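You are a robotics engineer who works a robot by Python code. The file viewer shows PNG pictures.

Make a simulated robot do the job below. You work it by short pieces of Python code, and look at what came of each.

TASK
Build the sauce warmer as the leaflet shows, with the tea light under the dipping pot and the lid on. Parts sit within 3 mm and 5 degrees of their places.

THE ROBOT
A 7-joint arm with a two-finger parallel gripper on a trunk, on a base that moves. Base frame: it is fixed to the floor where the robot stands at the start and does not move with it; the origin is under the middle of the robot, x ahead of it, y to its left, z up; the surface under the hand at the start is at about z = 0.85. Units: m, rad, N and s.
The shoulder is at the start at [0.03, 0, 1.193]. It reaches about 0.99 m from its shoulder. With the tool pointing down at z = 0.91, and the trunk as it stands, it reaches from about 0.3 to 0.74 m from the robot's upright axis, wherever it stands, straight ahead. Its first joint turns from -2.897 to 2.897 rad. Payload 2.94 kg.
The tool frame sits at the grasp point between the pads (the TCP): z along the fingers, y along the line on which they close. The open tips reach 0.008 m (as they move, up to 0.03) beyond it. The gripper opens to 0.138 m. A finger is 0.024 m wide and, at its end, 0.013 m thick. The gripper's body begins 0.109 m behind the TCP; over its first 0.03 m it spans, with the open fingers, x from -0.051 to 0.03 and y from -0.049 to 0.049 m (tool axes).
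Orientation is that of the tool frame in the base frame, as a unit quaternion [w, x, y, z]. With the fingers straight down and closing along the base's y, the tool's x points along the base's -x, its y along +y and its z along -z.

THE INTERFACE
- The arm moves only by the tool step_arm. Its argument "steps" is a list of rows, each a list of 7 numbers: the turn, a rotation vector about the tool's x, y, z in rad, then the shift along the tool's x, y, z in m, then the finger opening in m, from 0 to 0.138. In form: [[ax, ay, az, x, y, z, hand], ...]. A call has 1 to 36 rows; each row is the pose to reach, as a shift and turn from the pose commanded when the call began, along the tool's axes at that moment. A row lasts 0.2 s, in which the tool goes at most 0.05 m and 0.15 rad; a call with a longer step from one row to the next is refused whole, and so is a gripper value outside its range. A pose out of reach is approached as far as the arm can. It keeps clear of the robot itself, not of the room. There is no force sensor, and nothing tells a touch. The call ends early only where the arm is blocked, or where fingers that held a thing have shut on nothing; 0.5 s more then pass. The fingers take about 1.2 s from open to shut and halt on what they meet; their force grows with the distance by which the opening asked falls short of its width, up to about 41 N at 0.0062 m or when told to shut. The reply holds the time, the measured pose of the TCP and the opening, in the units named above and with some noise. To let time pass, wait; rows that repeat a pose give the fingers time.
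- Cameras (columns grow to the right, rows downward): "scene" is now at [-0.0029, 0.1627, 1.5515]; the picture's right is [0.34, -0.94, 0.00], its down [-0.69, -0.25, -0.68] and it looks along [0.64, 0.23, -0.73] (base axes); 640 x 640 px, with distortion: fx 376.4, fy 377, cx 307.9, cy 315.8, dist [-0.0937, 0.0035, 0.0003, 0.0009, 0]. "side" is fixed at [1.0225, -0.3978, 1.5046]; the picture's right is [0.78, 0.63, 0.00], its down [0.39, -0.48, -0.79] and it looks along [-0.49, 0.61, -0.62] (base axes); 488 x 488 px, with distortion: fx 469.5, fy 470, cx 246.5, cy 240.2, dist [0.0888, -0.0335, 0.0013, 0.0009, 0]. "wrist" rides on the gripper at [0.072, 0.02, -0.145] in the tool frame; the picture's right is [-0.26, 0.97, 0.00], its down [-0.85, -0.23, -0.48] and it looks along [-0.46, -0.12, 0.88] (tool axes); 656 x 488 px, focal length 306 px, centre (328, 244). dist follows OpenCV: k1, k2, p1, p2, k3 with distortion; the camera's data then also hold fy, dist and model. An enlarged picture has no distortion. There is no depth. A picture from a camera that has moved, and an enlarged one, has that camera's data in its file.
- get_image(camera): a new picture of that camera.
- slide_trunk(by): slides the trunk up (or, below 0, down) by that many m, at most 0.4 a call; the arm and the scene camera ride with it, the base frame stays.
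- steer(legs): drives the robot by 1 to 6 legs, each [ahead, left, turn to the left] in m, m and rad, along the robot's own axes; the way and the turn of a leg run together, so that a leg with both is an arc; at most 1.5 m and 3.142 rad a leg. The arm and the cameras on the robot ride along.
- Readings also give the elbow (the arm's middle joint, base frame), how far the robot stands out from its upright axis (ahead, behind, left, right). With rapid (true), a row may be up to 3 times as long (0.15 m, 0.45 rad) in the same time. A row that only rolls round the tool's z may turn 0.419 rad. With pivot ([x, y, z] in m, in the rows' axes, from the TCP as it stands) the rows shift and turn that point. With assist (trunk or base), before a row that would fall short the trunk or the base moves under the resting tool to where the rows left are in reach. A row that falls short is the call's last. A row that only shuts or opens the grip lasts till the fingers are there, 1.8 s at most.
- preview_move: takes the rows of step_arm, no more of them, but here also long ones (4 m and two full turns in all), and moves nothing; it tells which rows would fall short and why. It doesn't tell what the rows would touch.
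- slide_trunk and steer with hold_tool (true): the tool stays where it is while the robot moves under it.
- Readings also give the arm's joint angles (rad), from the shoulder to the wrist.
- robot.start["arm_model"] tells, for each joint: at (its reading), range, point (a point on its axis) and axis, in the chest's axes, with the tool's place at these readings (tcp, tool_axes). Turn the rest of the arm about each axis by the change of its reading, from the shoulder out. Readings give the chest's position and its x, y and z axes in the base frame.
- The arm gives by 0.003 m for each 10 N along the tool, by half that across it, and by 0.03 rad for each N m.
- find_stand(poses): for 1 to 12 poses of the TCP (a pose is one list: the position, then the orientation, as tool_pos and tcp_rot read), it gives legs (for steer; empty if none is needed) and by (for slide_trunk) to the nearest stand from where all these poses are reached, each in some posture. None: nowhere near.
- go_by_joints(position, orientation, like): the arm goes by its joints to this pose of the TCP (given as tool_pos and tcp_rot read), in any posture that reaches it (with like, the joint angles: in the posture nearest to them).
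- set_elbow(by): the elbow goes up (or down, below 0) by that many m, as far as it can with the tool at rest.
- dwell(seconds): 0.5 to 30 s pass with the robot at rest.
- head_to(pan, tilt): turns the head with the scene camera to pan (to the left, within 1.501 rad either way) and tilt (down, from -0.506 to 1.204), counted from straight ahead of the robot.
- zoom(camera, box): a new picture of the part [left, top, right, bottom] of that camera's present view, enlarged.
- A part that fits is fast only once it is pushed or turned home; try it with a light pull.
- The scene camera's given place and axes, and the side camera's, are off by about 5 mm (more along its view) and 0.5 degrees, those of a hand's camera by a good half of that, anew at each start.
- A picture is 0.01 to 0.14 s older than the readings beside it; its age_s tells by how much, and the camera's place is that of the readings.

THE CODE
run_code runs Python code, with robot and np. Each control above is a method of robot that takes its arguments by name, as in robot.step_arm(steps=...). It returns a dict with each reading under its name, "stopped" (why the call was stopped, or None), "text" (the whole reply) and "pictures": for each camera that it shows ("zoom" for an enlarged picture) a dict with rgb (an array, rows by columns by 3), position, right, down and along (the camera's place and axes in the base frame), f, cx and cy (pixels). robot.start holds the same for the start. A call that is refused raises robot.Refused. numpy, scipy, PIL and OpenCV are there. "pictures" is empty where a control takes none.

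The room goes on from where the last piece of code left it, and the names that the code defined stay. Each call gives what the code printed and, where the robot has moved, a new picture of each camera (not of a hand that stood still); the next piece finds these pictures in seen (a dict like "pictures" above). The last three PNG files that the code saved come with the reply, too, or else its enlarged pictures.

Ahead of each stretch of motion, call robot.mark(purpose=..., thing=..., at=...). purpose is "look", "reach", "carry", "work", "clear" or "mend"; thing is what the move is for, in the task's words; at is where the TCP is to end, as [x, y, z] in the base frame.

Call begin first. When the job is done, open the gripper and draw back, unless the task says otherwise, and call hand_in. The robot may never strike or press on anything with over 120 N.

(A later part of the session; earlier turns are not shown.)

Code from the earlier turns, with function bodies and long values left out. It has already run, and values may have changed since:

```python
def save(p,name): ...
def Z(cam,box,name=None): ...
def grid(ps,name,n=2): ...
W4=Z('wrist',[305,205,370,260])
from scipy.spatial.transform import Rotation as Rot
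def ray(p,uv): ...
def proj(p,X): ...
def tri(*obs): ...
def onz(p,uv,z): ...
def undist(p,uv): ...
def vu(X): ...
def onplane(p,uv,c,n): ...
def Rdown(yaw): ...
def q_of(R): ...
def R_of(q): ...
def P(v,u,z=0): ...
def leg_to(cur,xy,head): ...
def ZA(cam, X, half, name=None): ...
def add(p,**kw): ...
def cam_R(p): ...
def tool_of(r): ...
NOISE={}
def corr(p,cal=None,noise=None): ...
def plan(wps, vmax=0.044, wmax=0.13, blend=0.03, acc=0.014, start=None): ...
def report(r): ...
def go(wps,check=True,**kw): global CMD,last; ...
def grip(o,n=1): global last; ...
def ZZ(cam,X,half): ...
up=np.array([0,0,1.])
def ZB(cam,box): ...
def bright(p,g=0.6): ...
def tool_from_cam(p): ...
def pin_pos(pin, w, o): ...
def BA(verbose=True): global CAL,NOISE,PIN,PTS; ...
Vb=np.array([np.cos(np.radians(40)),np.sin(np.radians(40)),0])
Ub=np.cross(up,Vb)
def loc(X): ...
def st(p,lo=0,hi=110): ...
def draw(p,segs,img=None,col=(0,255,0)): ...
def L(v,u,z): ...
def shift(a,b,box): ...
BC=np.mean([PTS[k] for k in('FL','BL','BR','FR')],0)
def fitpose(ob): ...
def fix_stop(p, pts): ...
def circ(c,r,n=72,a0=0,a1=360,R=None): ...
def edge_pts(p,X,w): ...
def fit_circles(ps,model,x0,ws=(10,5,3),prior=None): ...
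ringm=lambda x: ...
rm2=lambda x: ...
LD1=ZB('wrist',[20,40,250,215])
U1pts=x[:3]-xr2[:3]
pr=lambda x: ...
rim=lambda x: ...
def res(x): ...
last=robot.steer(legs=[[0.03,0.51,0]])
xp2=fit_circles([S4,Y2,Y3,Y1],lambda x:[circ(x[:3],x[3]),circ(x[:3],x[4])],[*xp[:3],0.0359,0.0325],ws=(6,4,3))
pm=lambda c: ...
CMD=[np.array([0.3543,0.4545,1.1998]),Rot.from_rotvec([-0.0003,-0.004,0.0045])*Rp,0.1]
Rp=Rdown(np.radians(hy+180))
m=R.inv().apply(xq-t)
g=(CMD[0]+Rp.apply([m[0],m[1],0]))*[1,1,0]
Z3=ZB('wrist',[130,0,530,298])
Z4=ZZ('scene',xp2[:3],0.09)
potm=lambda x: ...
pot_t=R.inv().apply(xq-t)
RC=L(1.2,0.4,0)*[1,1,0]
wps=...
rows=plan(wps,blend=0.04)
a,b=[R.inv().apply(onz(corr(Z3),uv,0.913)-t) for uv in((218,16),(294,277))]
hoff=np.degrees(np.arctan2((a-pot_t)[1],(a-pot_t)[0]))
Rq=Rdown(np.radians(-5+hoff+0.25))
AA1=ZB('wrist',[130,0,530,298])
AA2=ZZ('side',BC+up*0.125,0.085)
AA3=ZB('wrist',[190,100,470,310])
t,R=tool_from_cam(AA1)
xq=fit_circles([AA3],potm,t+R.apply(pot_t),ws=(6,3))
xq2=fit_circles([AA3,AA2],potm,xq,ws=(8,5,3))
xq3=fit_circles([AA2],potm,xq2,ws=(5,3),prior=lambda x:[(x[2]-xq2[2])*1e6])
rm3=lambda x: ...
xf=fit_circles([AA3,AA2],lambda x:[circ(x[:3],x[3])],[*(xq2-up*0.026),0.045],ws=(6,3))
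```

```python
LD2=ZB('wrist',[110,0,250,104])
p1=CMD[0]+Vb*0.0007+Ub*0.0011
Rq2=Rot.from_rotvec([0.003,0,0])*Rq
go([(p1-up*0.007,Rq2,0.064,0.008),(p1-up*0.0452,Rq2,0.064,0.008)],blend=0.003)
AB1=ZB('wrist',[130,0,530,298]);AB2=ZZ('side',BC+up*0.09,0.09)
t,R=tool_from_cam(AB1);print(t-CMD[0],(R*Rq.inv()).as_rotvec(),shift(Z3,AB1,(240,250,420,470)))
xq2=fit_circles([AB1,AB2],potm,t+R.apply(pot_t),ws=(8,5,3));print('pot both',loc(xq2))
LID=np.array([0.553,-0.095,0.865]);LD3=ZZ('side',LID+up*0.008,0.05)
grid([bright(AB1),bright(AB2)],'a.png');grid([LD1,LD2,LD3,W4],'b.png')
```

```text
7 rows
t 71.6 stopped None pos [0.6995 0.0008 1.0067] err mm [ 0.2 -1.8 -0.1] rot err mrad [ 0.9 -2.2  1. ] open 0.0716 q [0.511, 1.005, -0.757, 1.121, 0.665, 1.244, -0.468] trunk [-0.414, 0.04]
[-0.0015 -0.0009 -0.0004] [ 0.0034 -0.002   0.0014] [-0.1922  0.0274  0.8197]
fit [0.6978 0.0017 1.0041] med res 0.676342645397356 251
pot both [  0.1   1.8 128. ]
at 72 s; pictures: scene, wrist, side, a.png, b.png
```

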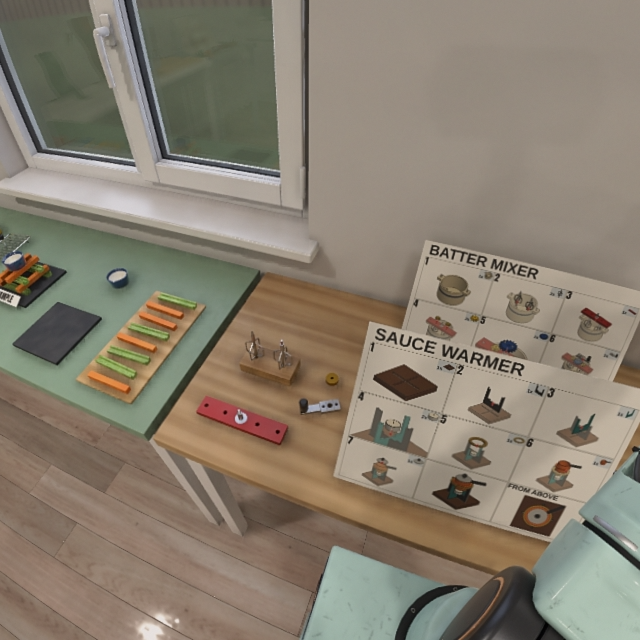

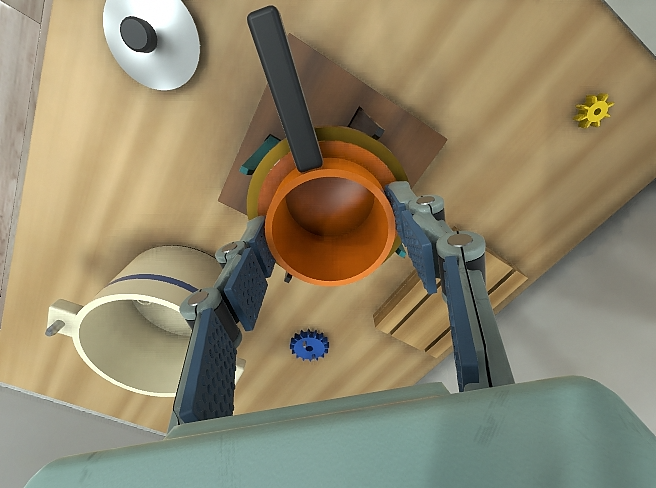

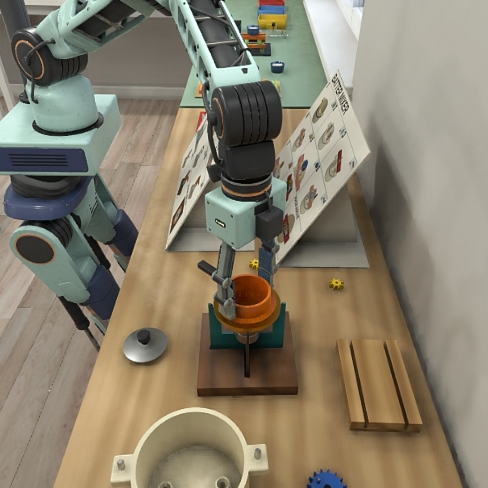

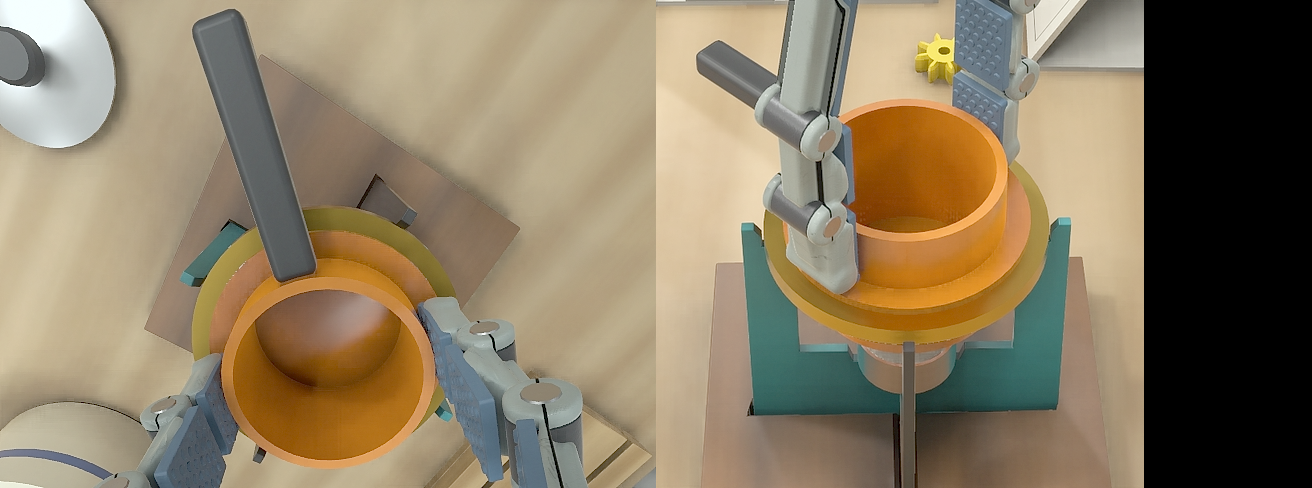

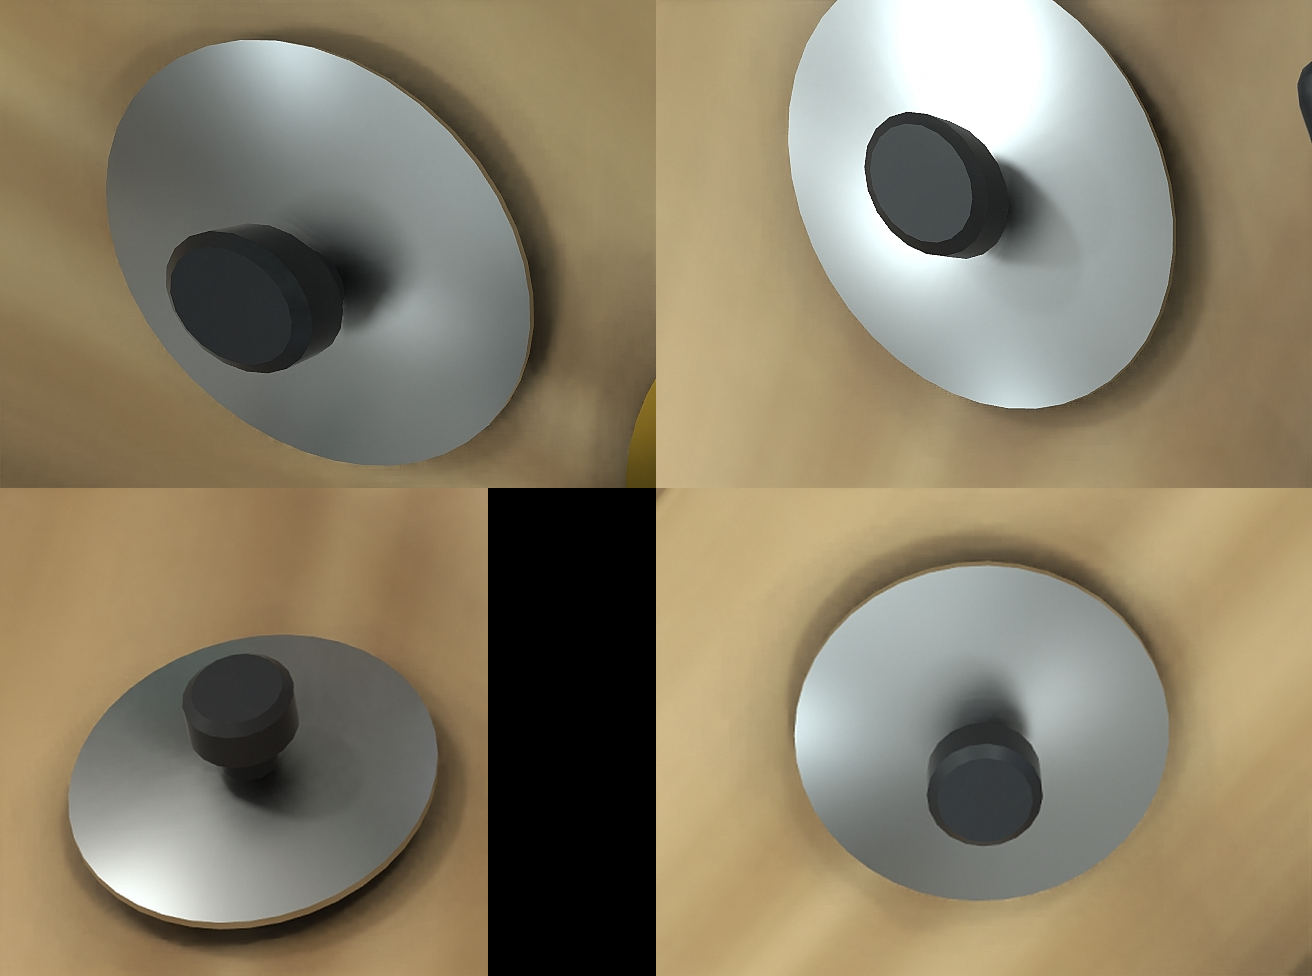

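```python
NOISE[('wrist',LD1['stop'])]=np.r_[-U1pts,0,0,0]
KN,e=tri((corr(LD1),(231,308)),(corr(LD2),(265,183)),(corr(LD3),(238,202)),(corr(W4),(329,312)));print(KN,e)
xl=fit_circles([LD1,LD2,LD3,W4],lambda x:[circ(x[:3],x[3])],[KN[0],KN[1],0.863,0.036],ws=(12,6,3))
lidm=lambda c:[circ(c,xl[3])]
extra=[circ(KN,0.0085),circ(KN-up*0.002,0.0105),circ(KN-up*0.011,0.0105)]
grid([draw(p,lidm(xl[:3])+extra) for p in(LD1,LD2,LD3,W4)],'a.png')
```

```text
[ 0.554  -0.0948  0.8895] [0.4889 0.4213 0.396  0.1749]
fit [ 0.5538 -0.0949  0.8636  0.0369] med res 0.38522065387528265 265
at 72 s; pictures: a.png
```

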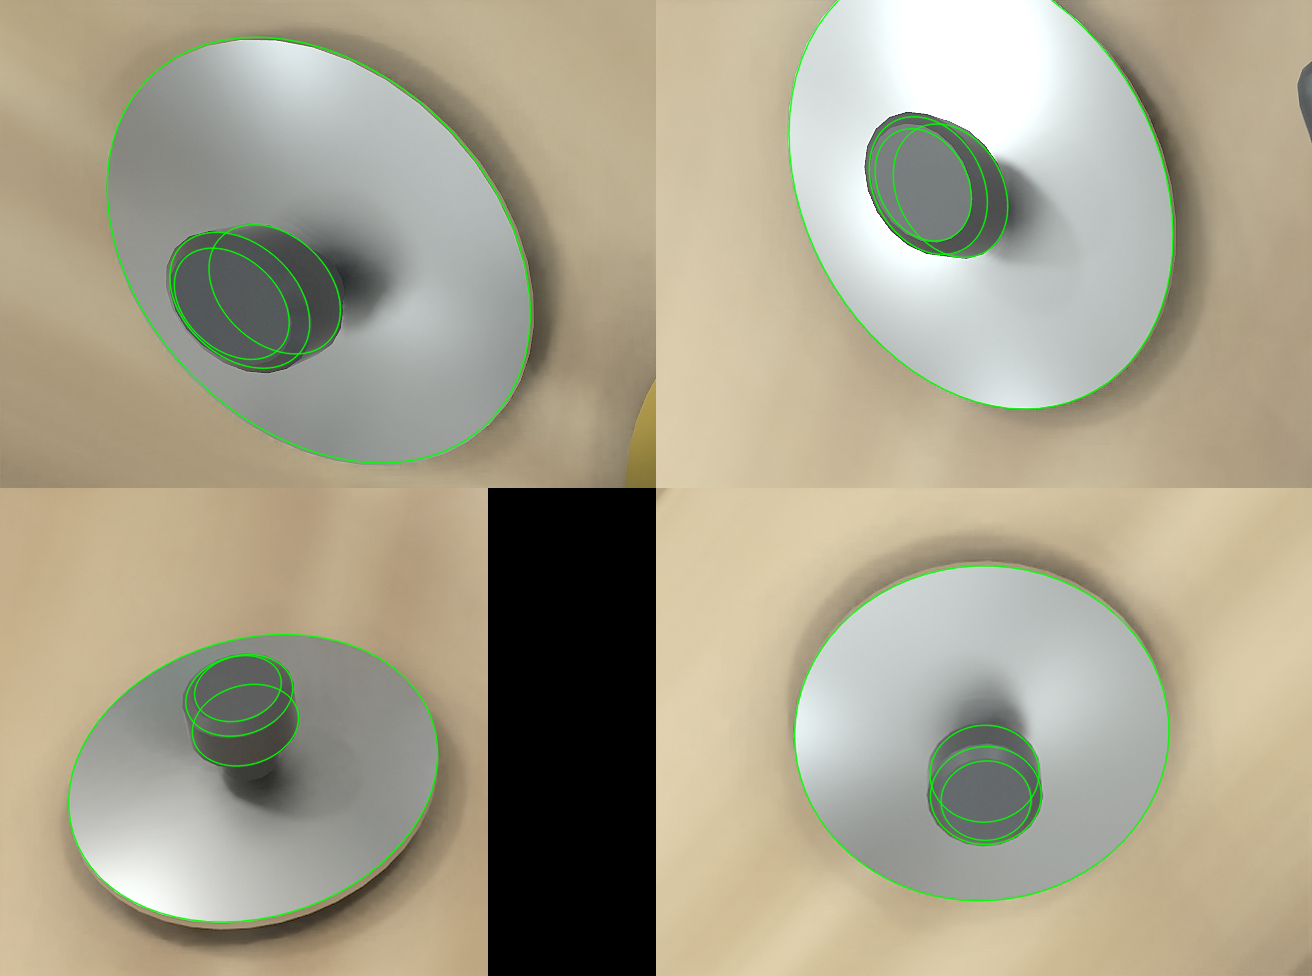

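```python
CMD[0]=CMD[0]+np.array([-0.0003,-0.0007,0])
c=CMD[0]*[1,1,0];K0=np.array([0.5539,-0.0949,0])
robot.mark(purpose='clear',thing='dipping pot',at=(c+up*1.06).tolist())
go([(CMD[0]+up*0.0005,Rq2,0.09)])
robot.mark(purpose='reach',thing='lid',at=(K0+up*0.90).tolist())
go([(c+up*1.065,Rq,0.088,0.03),(K0*0.8+c*0.2+up*1.055,Rq,0.045),(K0+up*1.0,Rq,0.042),(K0+up*0.926,Rq,0.042,0.03)],blend=0.022)
AC1=ZB('wrist',[190,100,470,310]);AC2=ZZ('side',K0+up*0.885,0.06);AC3=ZZ('side',BC+up*0.09,0.09)
x=fit_circles([AC1,AC2],lambda x:lidm(x[:3]),xl[:3],ws=(12,6,3));x1=fit_circles([AC1],lambda x:lidm(x[:3]),x,ws=(8,5,3))
t,R=tool_from_cam(AC1);m=R.inv().apply(x1-t);print(m,t-CMD[0],(R*Rq.inv()).as_rotvec())
grid([draw(AC1,lidm(x1)),draw(AC2,lidm(x)),bright(AC3)],'a.png')
```

```text
2 rows
t 72.6 stopped None pos [0.6995 0.0007 1.0066] err mm [ 0.5 -1.2 -0.7] rot err mrad [-1.1 -2.1  1. ] open 0.09 q [0.511, 1.007, -0.759, 1.121, 0.663, 1.244, -0.466] trunk [-0.414, 0.04]
12 rows
t 75.5 stopped None pos [ 0.5551 -0.095   0.9283] err mm [ 1.2 -0.1  2.3] rot err mrad [-1.7  6.1  1. ] open 0.0423 q [0.613, 0.88, -0.726, 1.67, 0.721, 0.88, -0.881] trunk [-0.414, 0.04]
fit [ 0.554  -0.0949  0.8635] med res 0.39458229033364933 127
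fit [ 0.5539 -0.0946  0.8641] med res 0.2087003834619252 64
[ 0.0002 -0.0003  0.0644] [0.0006 0.0007 0.0024] [-0.0019  0.0045  0.0027]
at 75 s; pictures: scene, wrist, side, a.png
```

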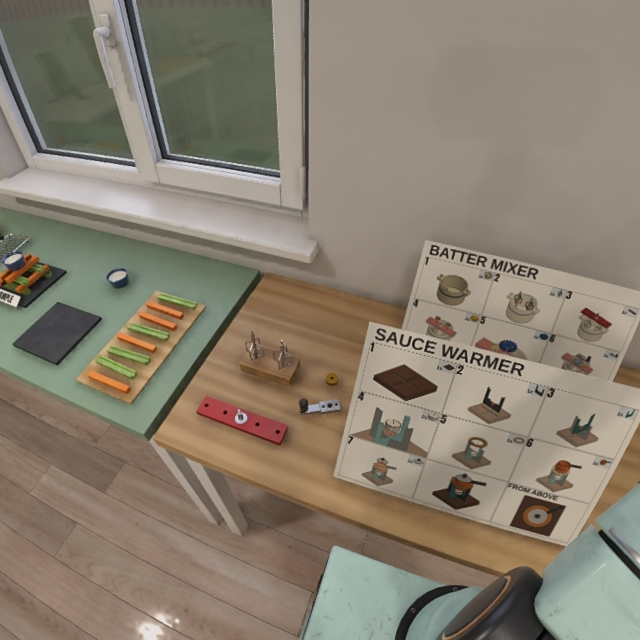

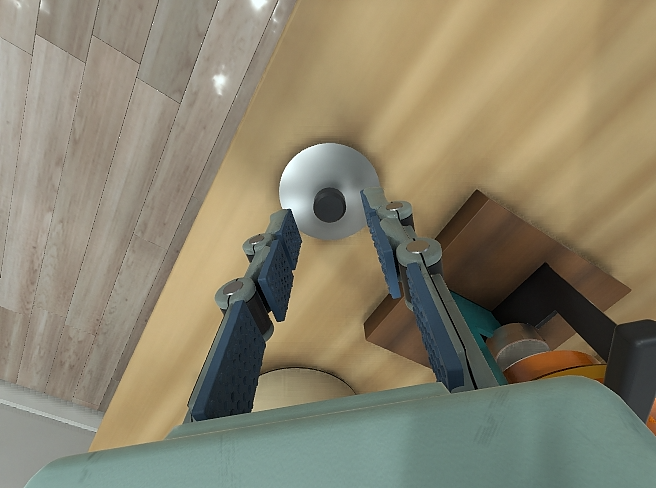

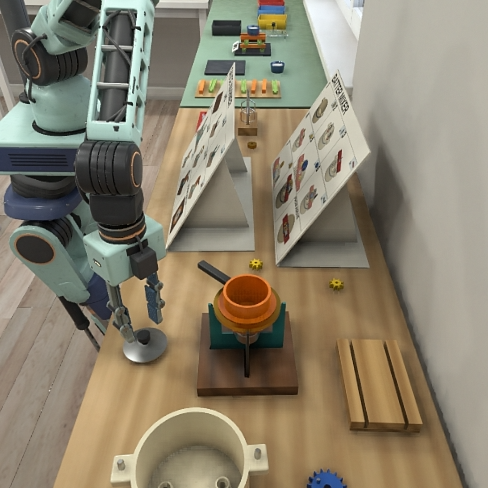

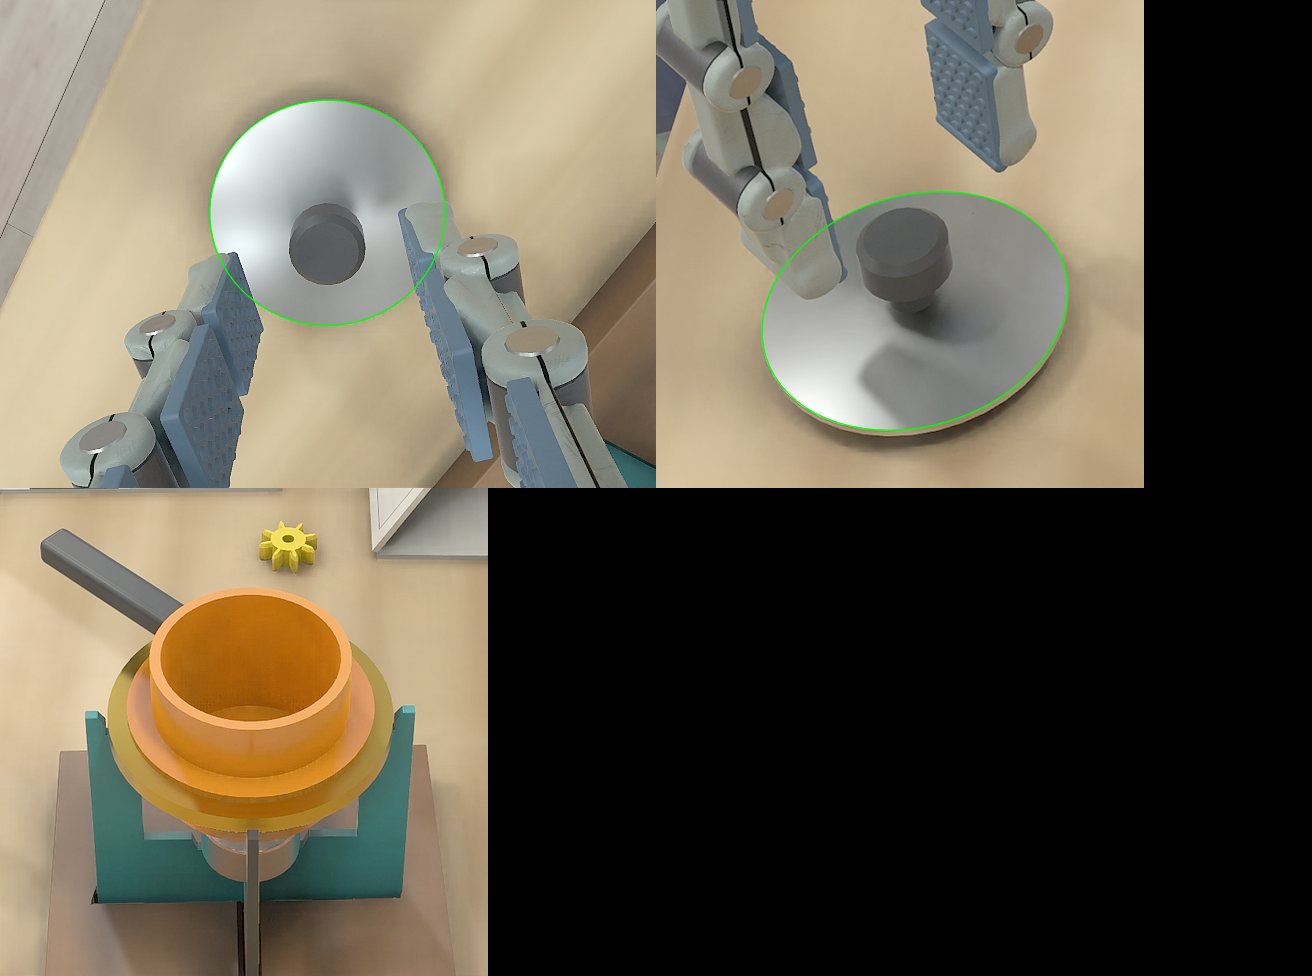

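```python
xps=fit_circles([AC3],potm,xq2,ws=(5,3),prior=lambda x:[(x[2]-1.0041)*1e6]);print('pot side',loc(xps))
g=(CMD[0]+Rq.apply([m[0],m[1],0]))*[1,1,0];zg=CMD[0][2]-0.028
Rq3=Rot.from_rotvec([0.0018,-0.005,0])*Rq
go([(g+up*zg,Rq3,0.036,0.02)])
grip(0.015)
assert 0.018<last['opening']<0.024
AD0=ZB('wrist',[190,100,470,310]);x1=fit_circles([AD0],lambda x:lidm(x[:3]),x1,ws=(10,5,3));t,R=tool_from_cam(AD0);lid_t=R.inv().apply(x1-t);print(lid_t)
assert np.abs(lid_t-[0,0,0.0365]).max()<0.004
pt=xps*[1,1,0]
robot.mark(purpose='carry',thing='lid',at=(pt+up*1.042).tolist())
go([(g+up*0.93,Rq3,0.015,0.025),(g+up*1.04,Rq,0.015),(g*0.6+pt*0.4+up*1.085,Rq,0.015),(pt+up*1.09,Rq,0.015),(pt+up*1.055,Rq,0.015,0.02)],blend=0.022)
AD1=ZB('wrist',[190,100,470,310]);AD2=ZZ('side',BC+up*0.125,0.07);AD3=ZB('wrist',[130,0,530,298])
t,R=tool_from_cam(AD1);print(t-CMD[0],(R*Rq.inv()).as_rotvec())
grid([bright(AD1),bright(AD2),bright(AD3)],'a.png')
```

```text
fit [0.6989 0.0024 1.0041] med res 0.502927983305725 145
pot side [  1.4   1.6 127.9]
3 rows
t 76.5 stopped None pos [ 0.5549 -0.0932  0.8983] err mm [1.2 1.9 0.3] rot err mrad [-0.1 -1.1  3. ] open 0.0377 q [0.642, 0.918, -0.679, 1.684, 0.759, 0.815, -0.915] trunk [-0.414, 0.04]
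t 77.5 stopped None pos [ 0.5548 -0.0931  0.8983] err mm [1.1 2.  0.3] rot err mrad [-2.1 -1.   3. ] open 0.0221 q [0.642, 0.916, -0.679, 1.686, 0.759, 0.813, -0.915] trunk [-0.414, 0.04]
fit [ 0.5538 -0.0937  0.8637] med res 0.2488414065045873 61
[-0.0008 -0.      0.0348]
12 rows
t 80.4 stopped None pos [0.6979 0.002  1.056 ] err mm [-1.  -0.4  1. ] rot err mrad [-1.9  2.1  3. ] open 0.0221 q [0.515, 0.951, -0.773, 1.072, 0.625, 1.337, -0.438] trunk [-0.414, 0.04]
[-0.0026  0.0001  0.0005] [-0.0003  0.0021 -0.0004]
at 80 s; pictures: scene, wrist, side, a.png
```

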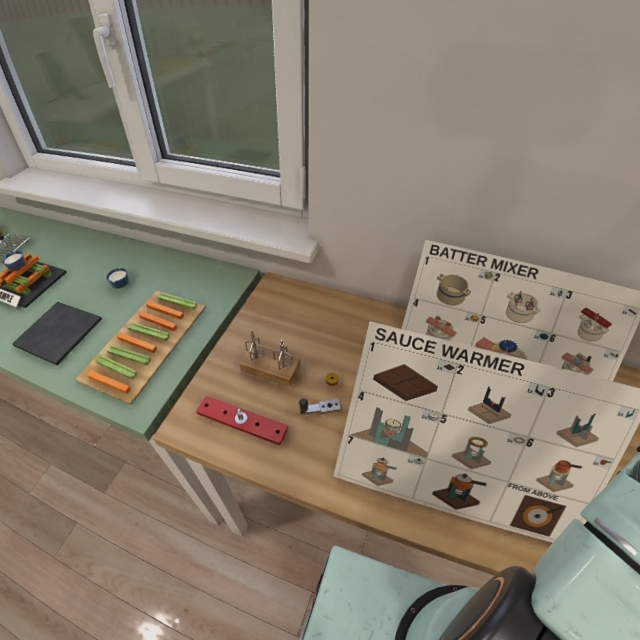

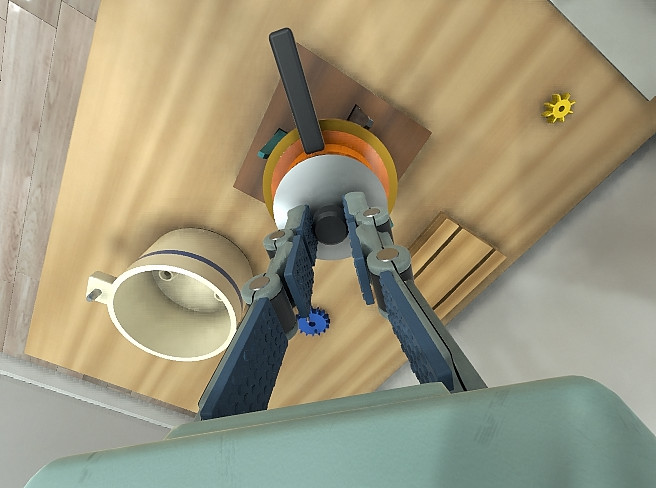

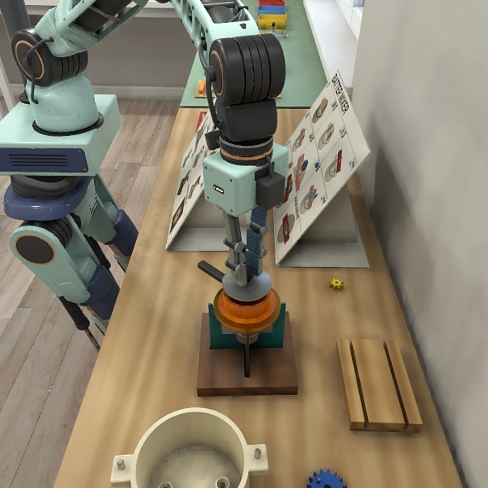

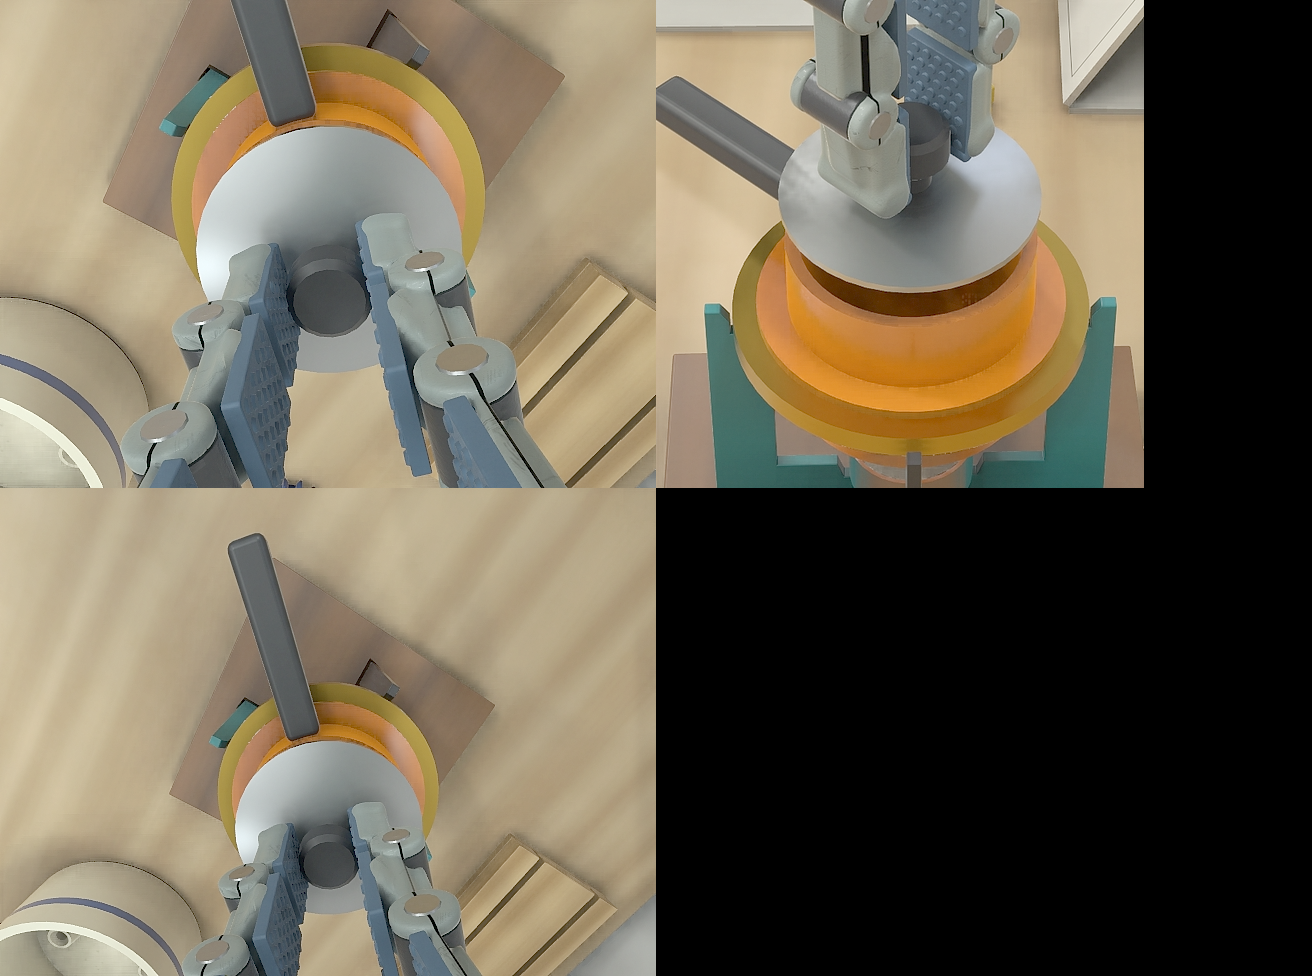

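```python
fix_stop(AD3,[(PTS['FL'],(274,69)),(PTS['BL'],(495,217)),(PTS['FR'],(169,305))])
x1=fit_circles([AD1],lambda x:lidm(x[:3]),t+R.apply(lid_t),ws=(8,5,3));x2=fit_circles([AD1,AD2],lambda x:lidm(x[:3]),x1,ws=(8,5,3))
print('lid',loc(x1),loc(x2))
fl=lambda x:[circ(np.r_[x[:2],BC[2]+0.104],0.0451)]
for ps in([AD1],[AD2],[AC3]): print('flange',loc(np.r_[fit_circles(ps,fl,xps[:2],ws=(5,3)),0]))
xf2=fit_circles([AD1,AD2,AC3],lambda x:[circ(x[:3],0.0451)],[*xps[:2],BC[2]+0.104],ws=(5,3));print(loc(xf2))
grid([draw(p,lidm(x2)+[circ(xf2,0.0451),circ(xf2+up*0.024,0.0358)]) for p in(AD1,AD2)],'a.png')
a=onz(corr(AD3),(247,50),1.000);print('handle dir',np.degrees(np.arctan2(*(a-xf2)[[1,0]])))
```

```text
('wrist', 40) [ 1.01 -0.35  0.12 -0.18 -0.52  0.38] [-0.9  0.2  0.2 -0.1  0.9  0.9]
fit [0.6983 0.0019 1.0204] med res 0.38965871810821257 59
fit [0.6987 0.0019 1.0188] med res 0.8876892626435251 112
lid [  0.6   1.6 144.3] [  1.    1.4 142.7]
fit [0.6989 0.0017] med res 0.5211268444510565 51
flange [   0.9    1.1 -876.2]
fit [0.6989 0.0024] med res 0.26651307257563384 54
flange [   1.4    1.6 -876.2]
fit [0.6989 0.0024] med res 0.22820359801542817 52
flange [   1.4    1.7 -876.2]
fit [0.6991 0.0019 0.9808] med res 0.5004288507222092 157
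[  1.3   1.1 104.6]
handle dir 175.37520438196938
at 80 s; pictures: a.png
```

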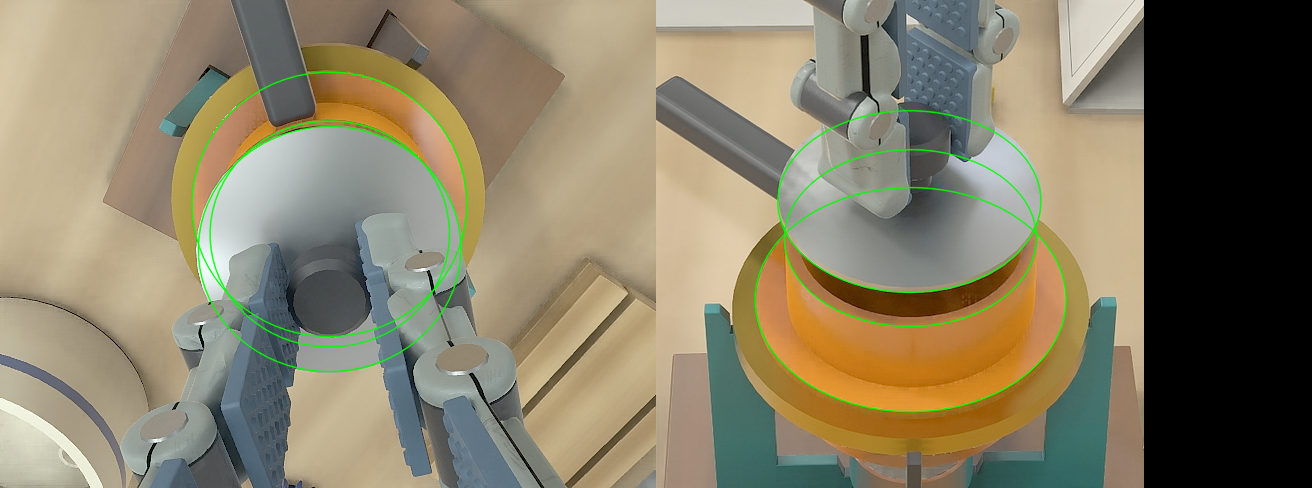

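```python
p1=CMD[0]+Vb*0.0004-Ub*0.0004
go([(p1-up*0.005,Rq,0.015,0.008),(p1-up*0.017,Rq,0.015,0.005)],blend=0.003)
AE1=ZB('wrist',[190,100,470,310]);AE2=ZZ('side',BC+up*0.125,0.07)
t,R=tool_from_cam(AE1);print(t-CMD[0],(R*Rq.inv()).as_rotvec(),shift(AD1,AE1,(290,240,370,340)),shift(AD2,AE2,(140,60,250,190)),proj(AD2,L(0,0,150))-proj(AD2,L(0,0,151)))
grid([bright(AE1),bright(AE2)],'a.png')
```

```text
4 rows
t 81.4 stopped None pos [0.6998 0.0029 1.0418] err mm [0.3 0.6 3.8] rot err mrad [-2.1 -1.9  3. ] open 0.0221 q [0.515, 0.969, -0.763, 1.082, 0.628, 1.307, -0.442] trunk [-0.414, 0.04]
[-0.0018  0.0002  0.0036] [-0.0028  0.0006  0.0025] [-0.0327 -0.0371  0.9936] [ 6.0511 41.9641  0.8599] [[0.0067 2.6186]]
at 81 s; pictures: scene, wrist, side, a.png
```

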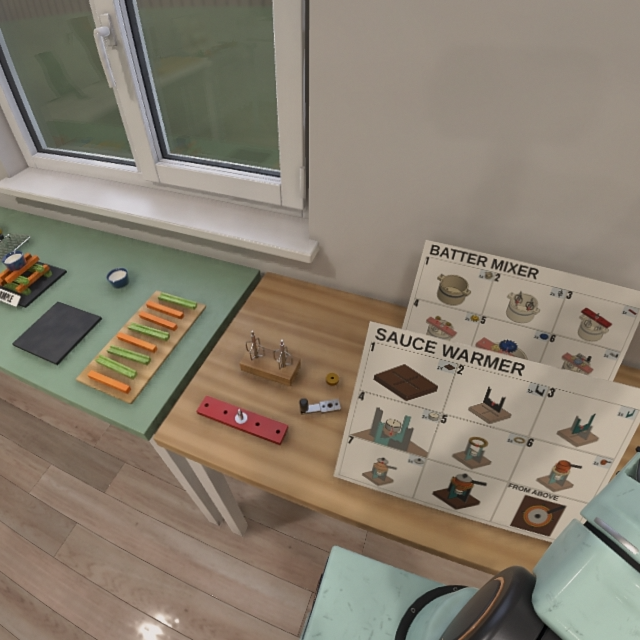

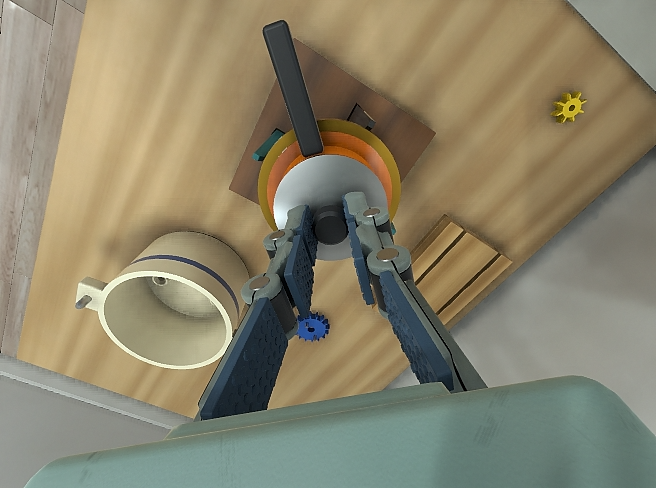

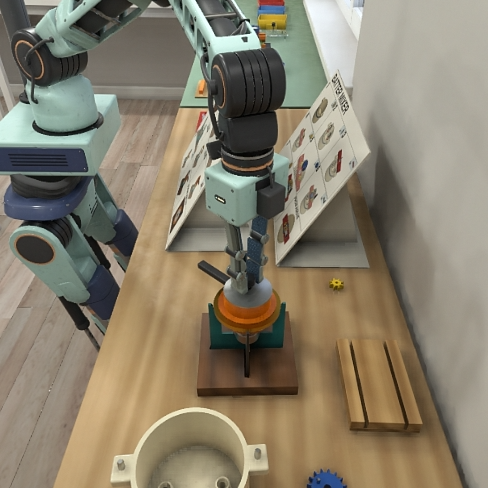

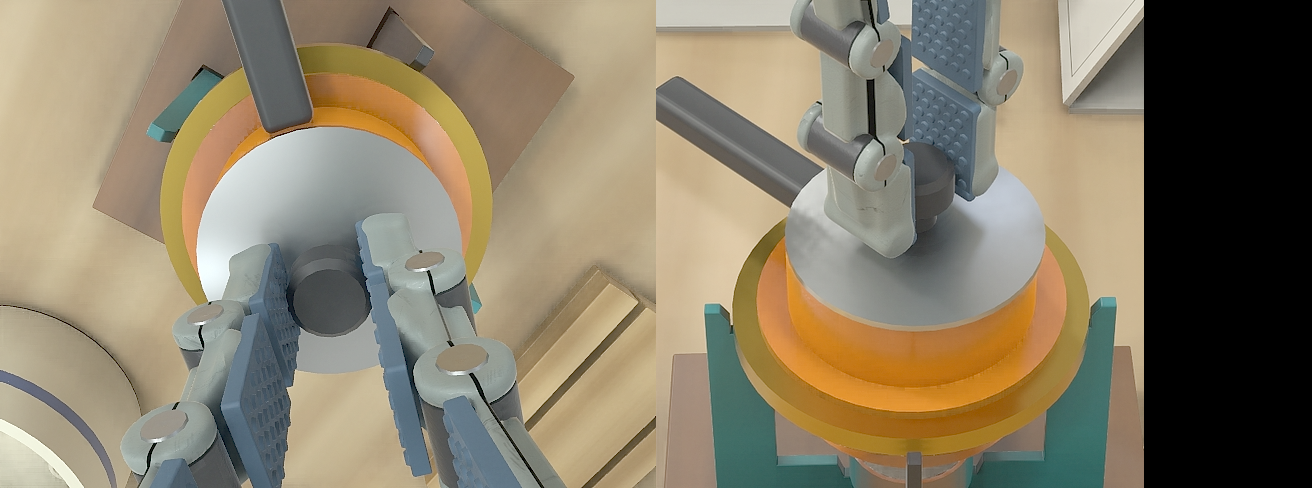

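```python
def lid_meas(pw,ps):
    a=fit_circles([pw],lambda x:lidm(x[:3]),L(1.5,1,130),ws=(10,5,3))
    b=fit_circles([ps],lambda x:[circ(np.r_[x[:2],BC[2]+0.1285],0.0369,72,-140,40)],a[:2],ws=(8,5,3))
    print('lid wrist',loc(a),'side',loc(np.r_[b,BC[2]]))
fix_stop(AE1,[(PTS['BL'],(575,76)),(PTS['FR'],(92,207))])
lid_meas(AE1,AE2)
robot.mark(purpose='work',thing='lid',at=(CMD[0]+up*0.003).tolist())
go([(CMD[0]+up*0.0028-Vb*0.0010-Ub*0.0005,Rq,0.015,0.003)])
AF1=ZB('wrist',[190,100,470,310]);AF2=ZZ('side',BC+up*0.125,0.07)
fix_stop(AF1,[(PTS['BL'],np.array((575,76))+shift(AE1,AF1,(545,50,595,105))[:2]),(PTS['FR'],np.array((92,207))+shift(AE1,AF1,(72,180,125,230))[:2])])
lid_meas(AF1,AF2);print(shift(AE2,AF2,(140,100,250,230)))
grid([bright(AF1),bright(AF2)],'a.png')
```

```text
('wrist', 41) [ 1.36  0.05 -0.43  0.12 -0.63 -0.12] [-0.4  0.8  0.8 -0.3]
fit [0.7002 0.0023 1.0063] med res 0.2322256197761962 58
fit [0.7005 0.0022] med res 0.30570919810507446 64
lid wrist [  2.3   0.7 130.1] side [2.5 0.5 0. ]
2 rows
t 82.1 stopped None pos [0.6999 0.0031 1.0411] err mm [0.9 1.8 0.3] rot err mrad [0. 0. 3.] open 0.0221 q [0.517, 0.965, -0.763, 1.084, 0.628, 1.307, -0.443] trunk [-0.414, 0.04]
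('wrist', 42) [ 0.67 -0.42 -0.37 -0.2  -0.29  0.02] [-0.6  0.2  0.5  0.1]
fit [0.6996 0.0016 1.0062] med res 0.16678612537326676 58
fit [0.7002 0.0018] med res 0.31003202418659465 62
lid wrist [  1.4   0.5 130. ] side [2.  0.3 0. ]
[-2.0482  0.3044  0.9755]
at 82 s; pictures: scene, wrist, side, a.png
```

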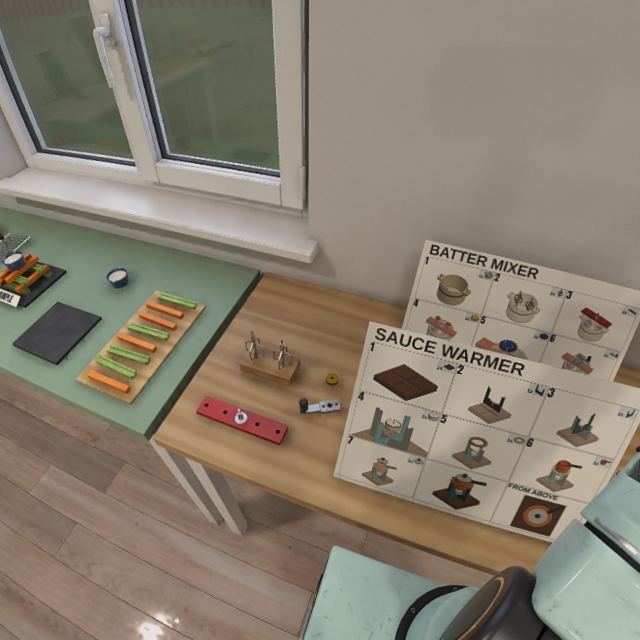

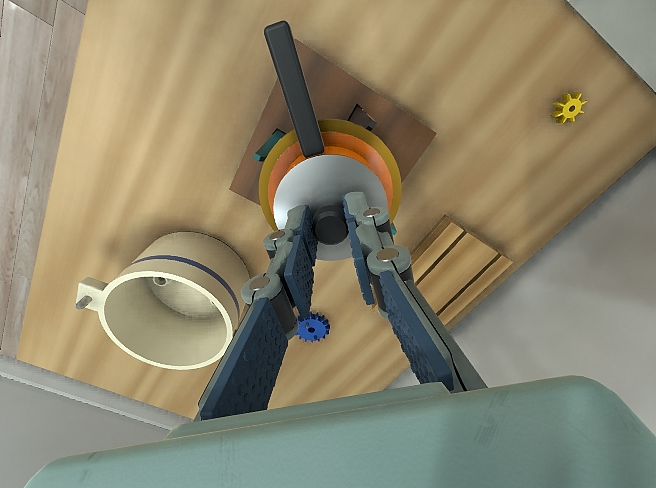

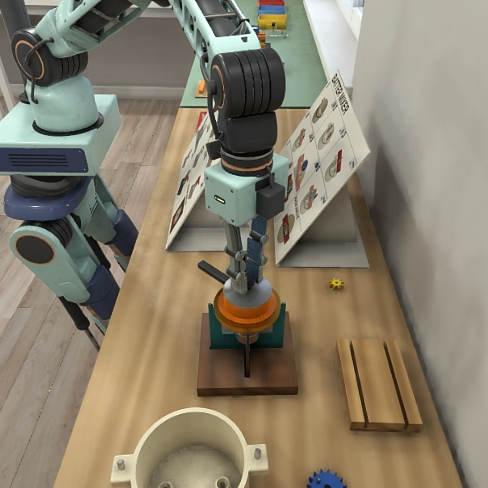

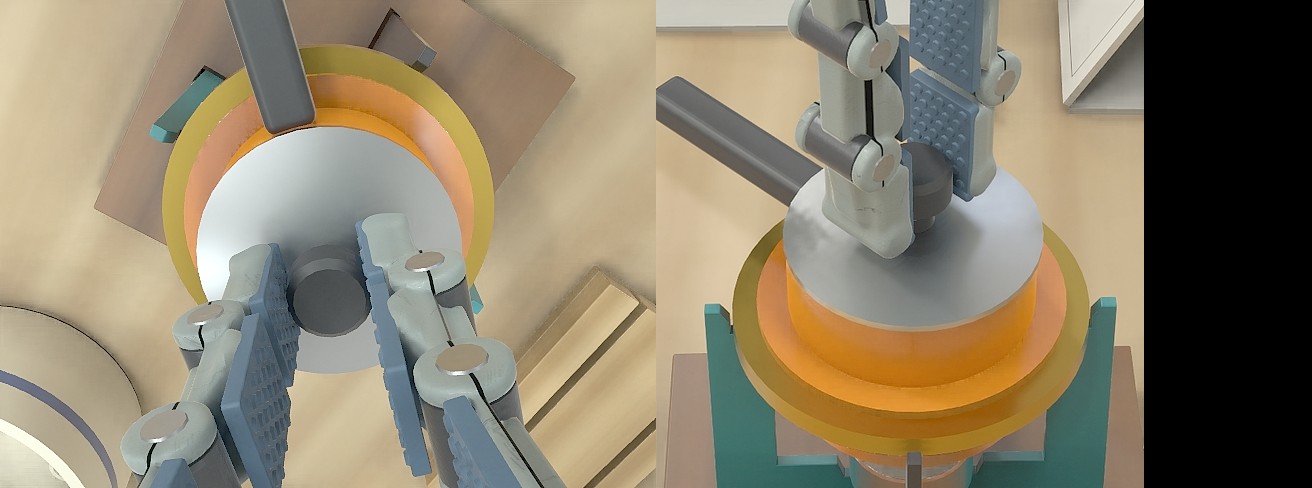

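```python
c=CMD[0]*[1,1,0];end=P(0.50,-0.38,1.19)
robot.mark(purpose='clear',thing='lid',at=end.tolist())
grip(0.045)
go([(c+up*1.11,Rq,0.09,0.035),(end,Rq,0.12)])
AG1=ZZ('wrist',BC+up*0.08,0.1);AG2=ZZ('side',BC+up*0.08,0.115);AG3=ZZ('side',BC+up*0.125,0.07)
print(shift(AF2,AG3,(140,270,380,400)),shift(AF2,AG3,(0,70,100,190)))
ax=[circ(L(0,0,130),0.0369),circ(L(0,0,104.4),0.0451),circ(L(0,0,101.4),0.0519),[PTS[k] for k in('FL','BL','BR','FR','FL')]]
grid([draw(AG1,ax),draw(AG2,ax),bright(AG1),bright(AG3)],'a.png')
```

```text
t 82.9 stopped None pos [0.6998 0.003  1.0411] err mm [0.8 1.7 0.3] rot err mrad [0. 0. 3.] open 0.0451 q [0.517, 0.965, -0.763, 1.086, 0.628, 1.307, -0.443] trunk [-0.414, 0.04]
8 rows
t 84.8 stopped None pos [0.6297 0.0107 1.1916] err mm [1.7 2.3 1.6] rot err mrad [-2.2 -3.9  1. ] open 0.1189 q [0.393, 0.66, -0.88, 1.216, 0.494, 1.475, -0.445] trunk [-0.414, 0.04]
[-0.1366 -0.15    0.7341] [ 0.     -0.0311  0.9849]
at 85 s; pictures: scene, wrist, side, a.png
```

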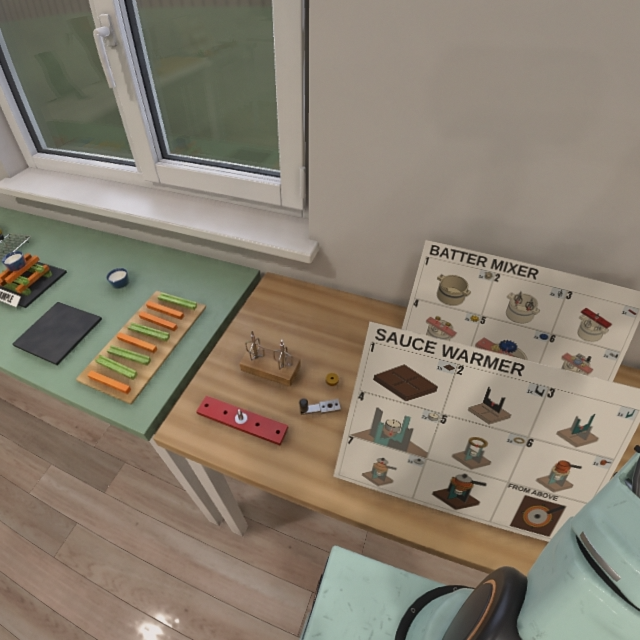

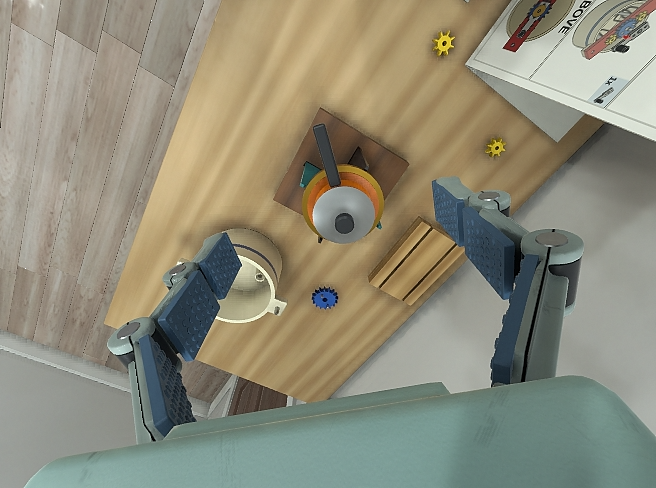

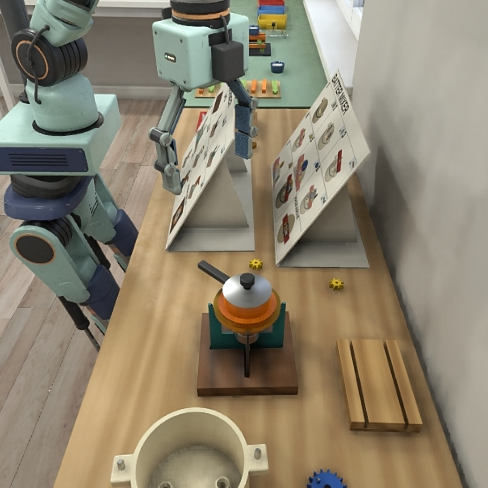

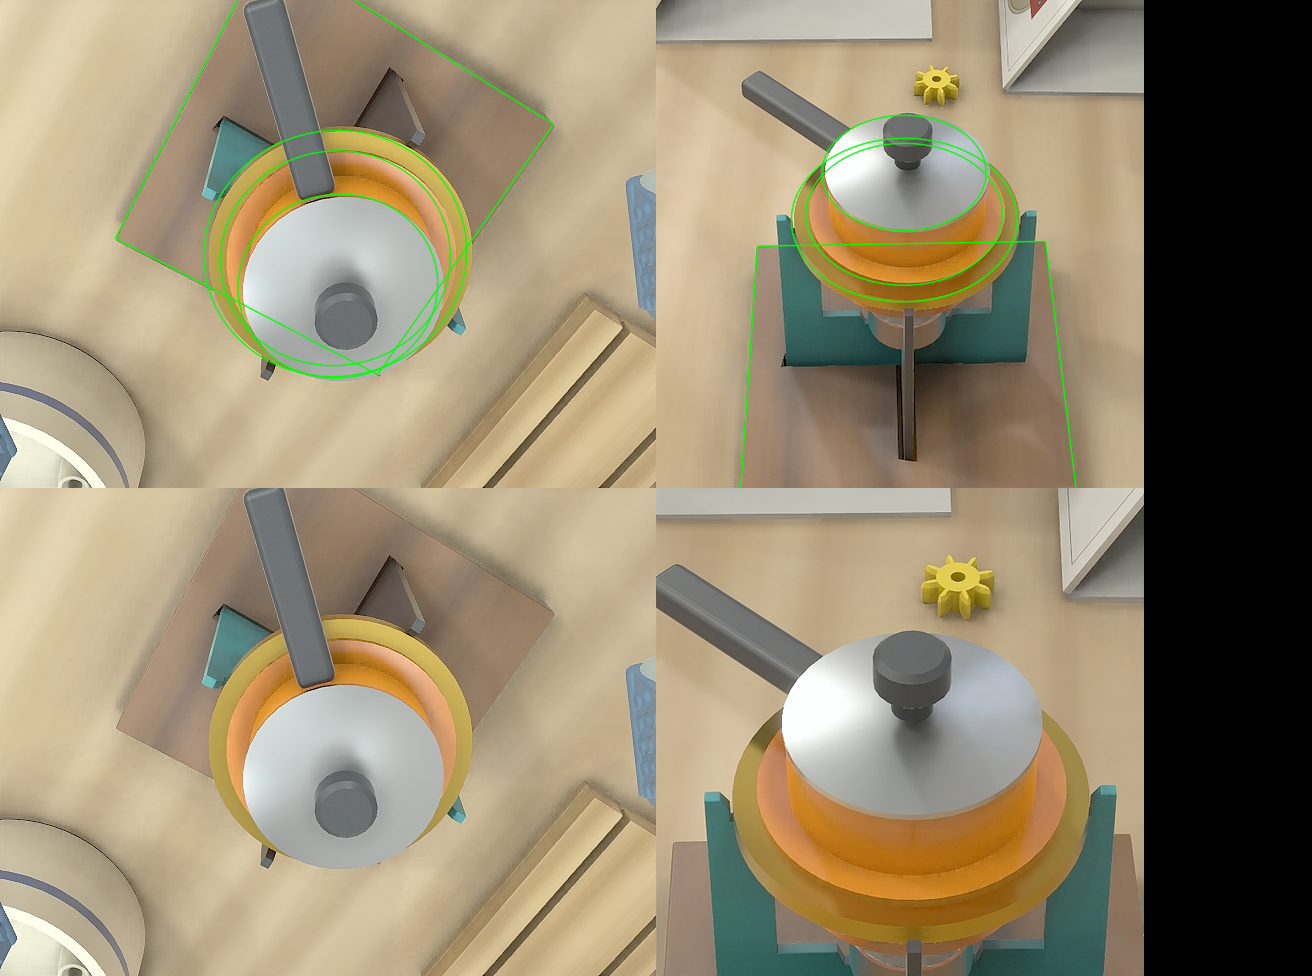

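Request:
hand_in()

```text
Handed in.
```

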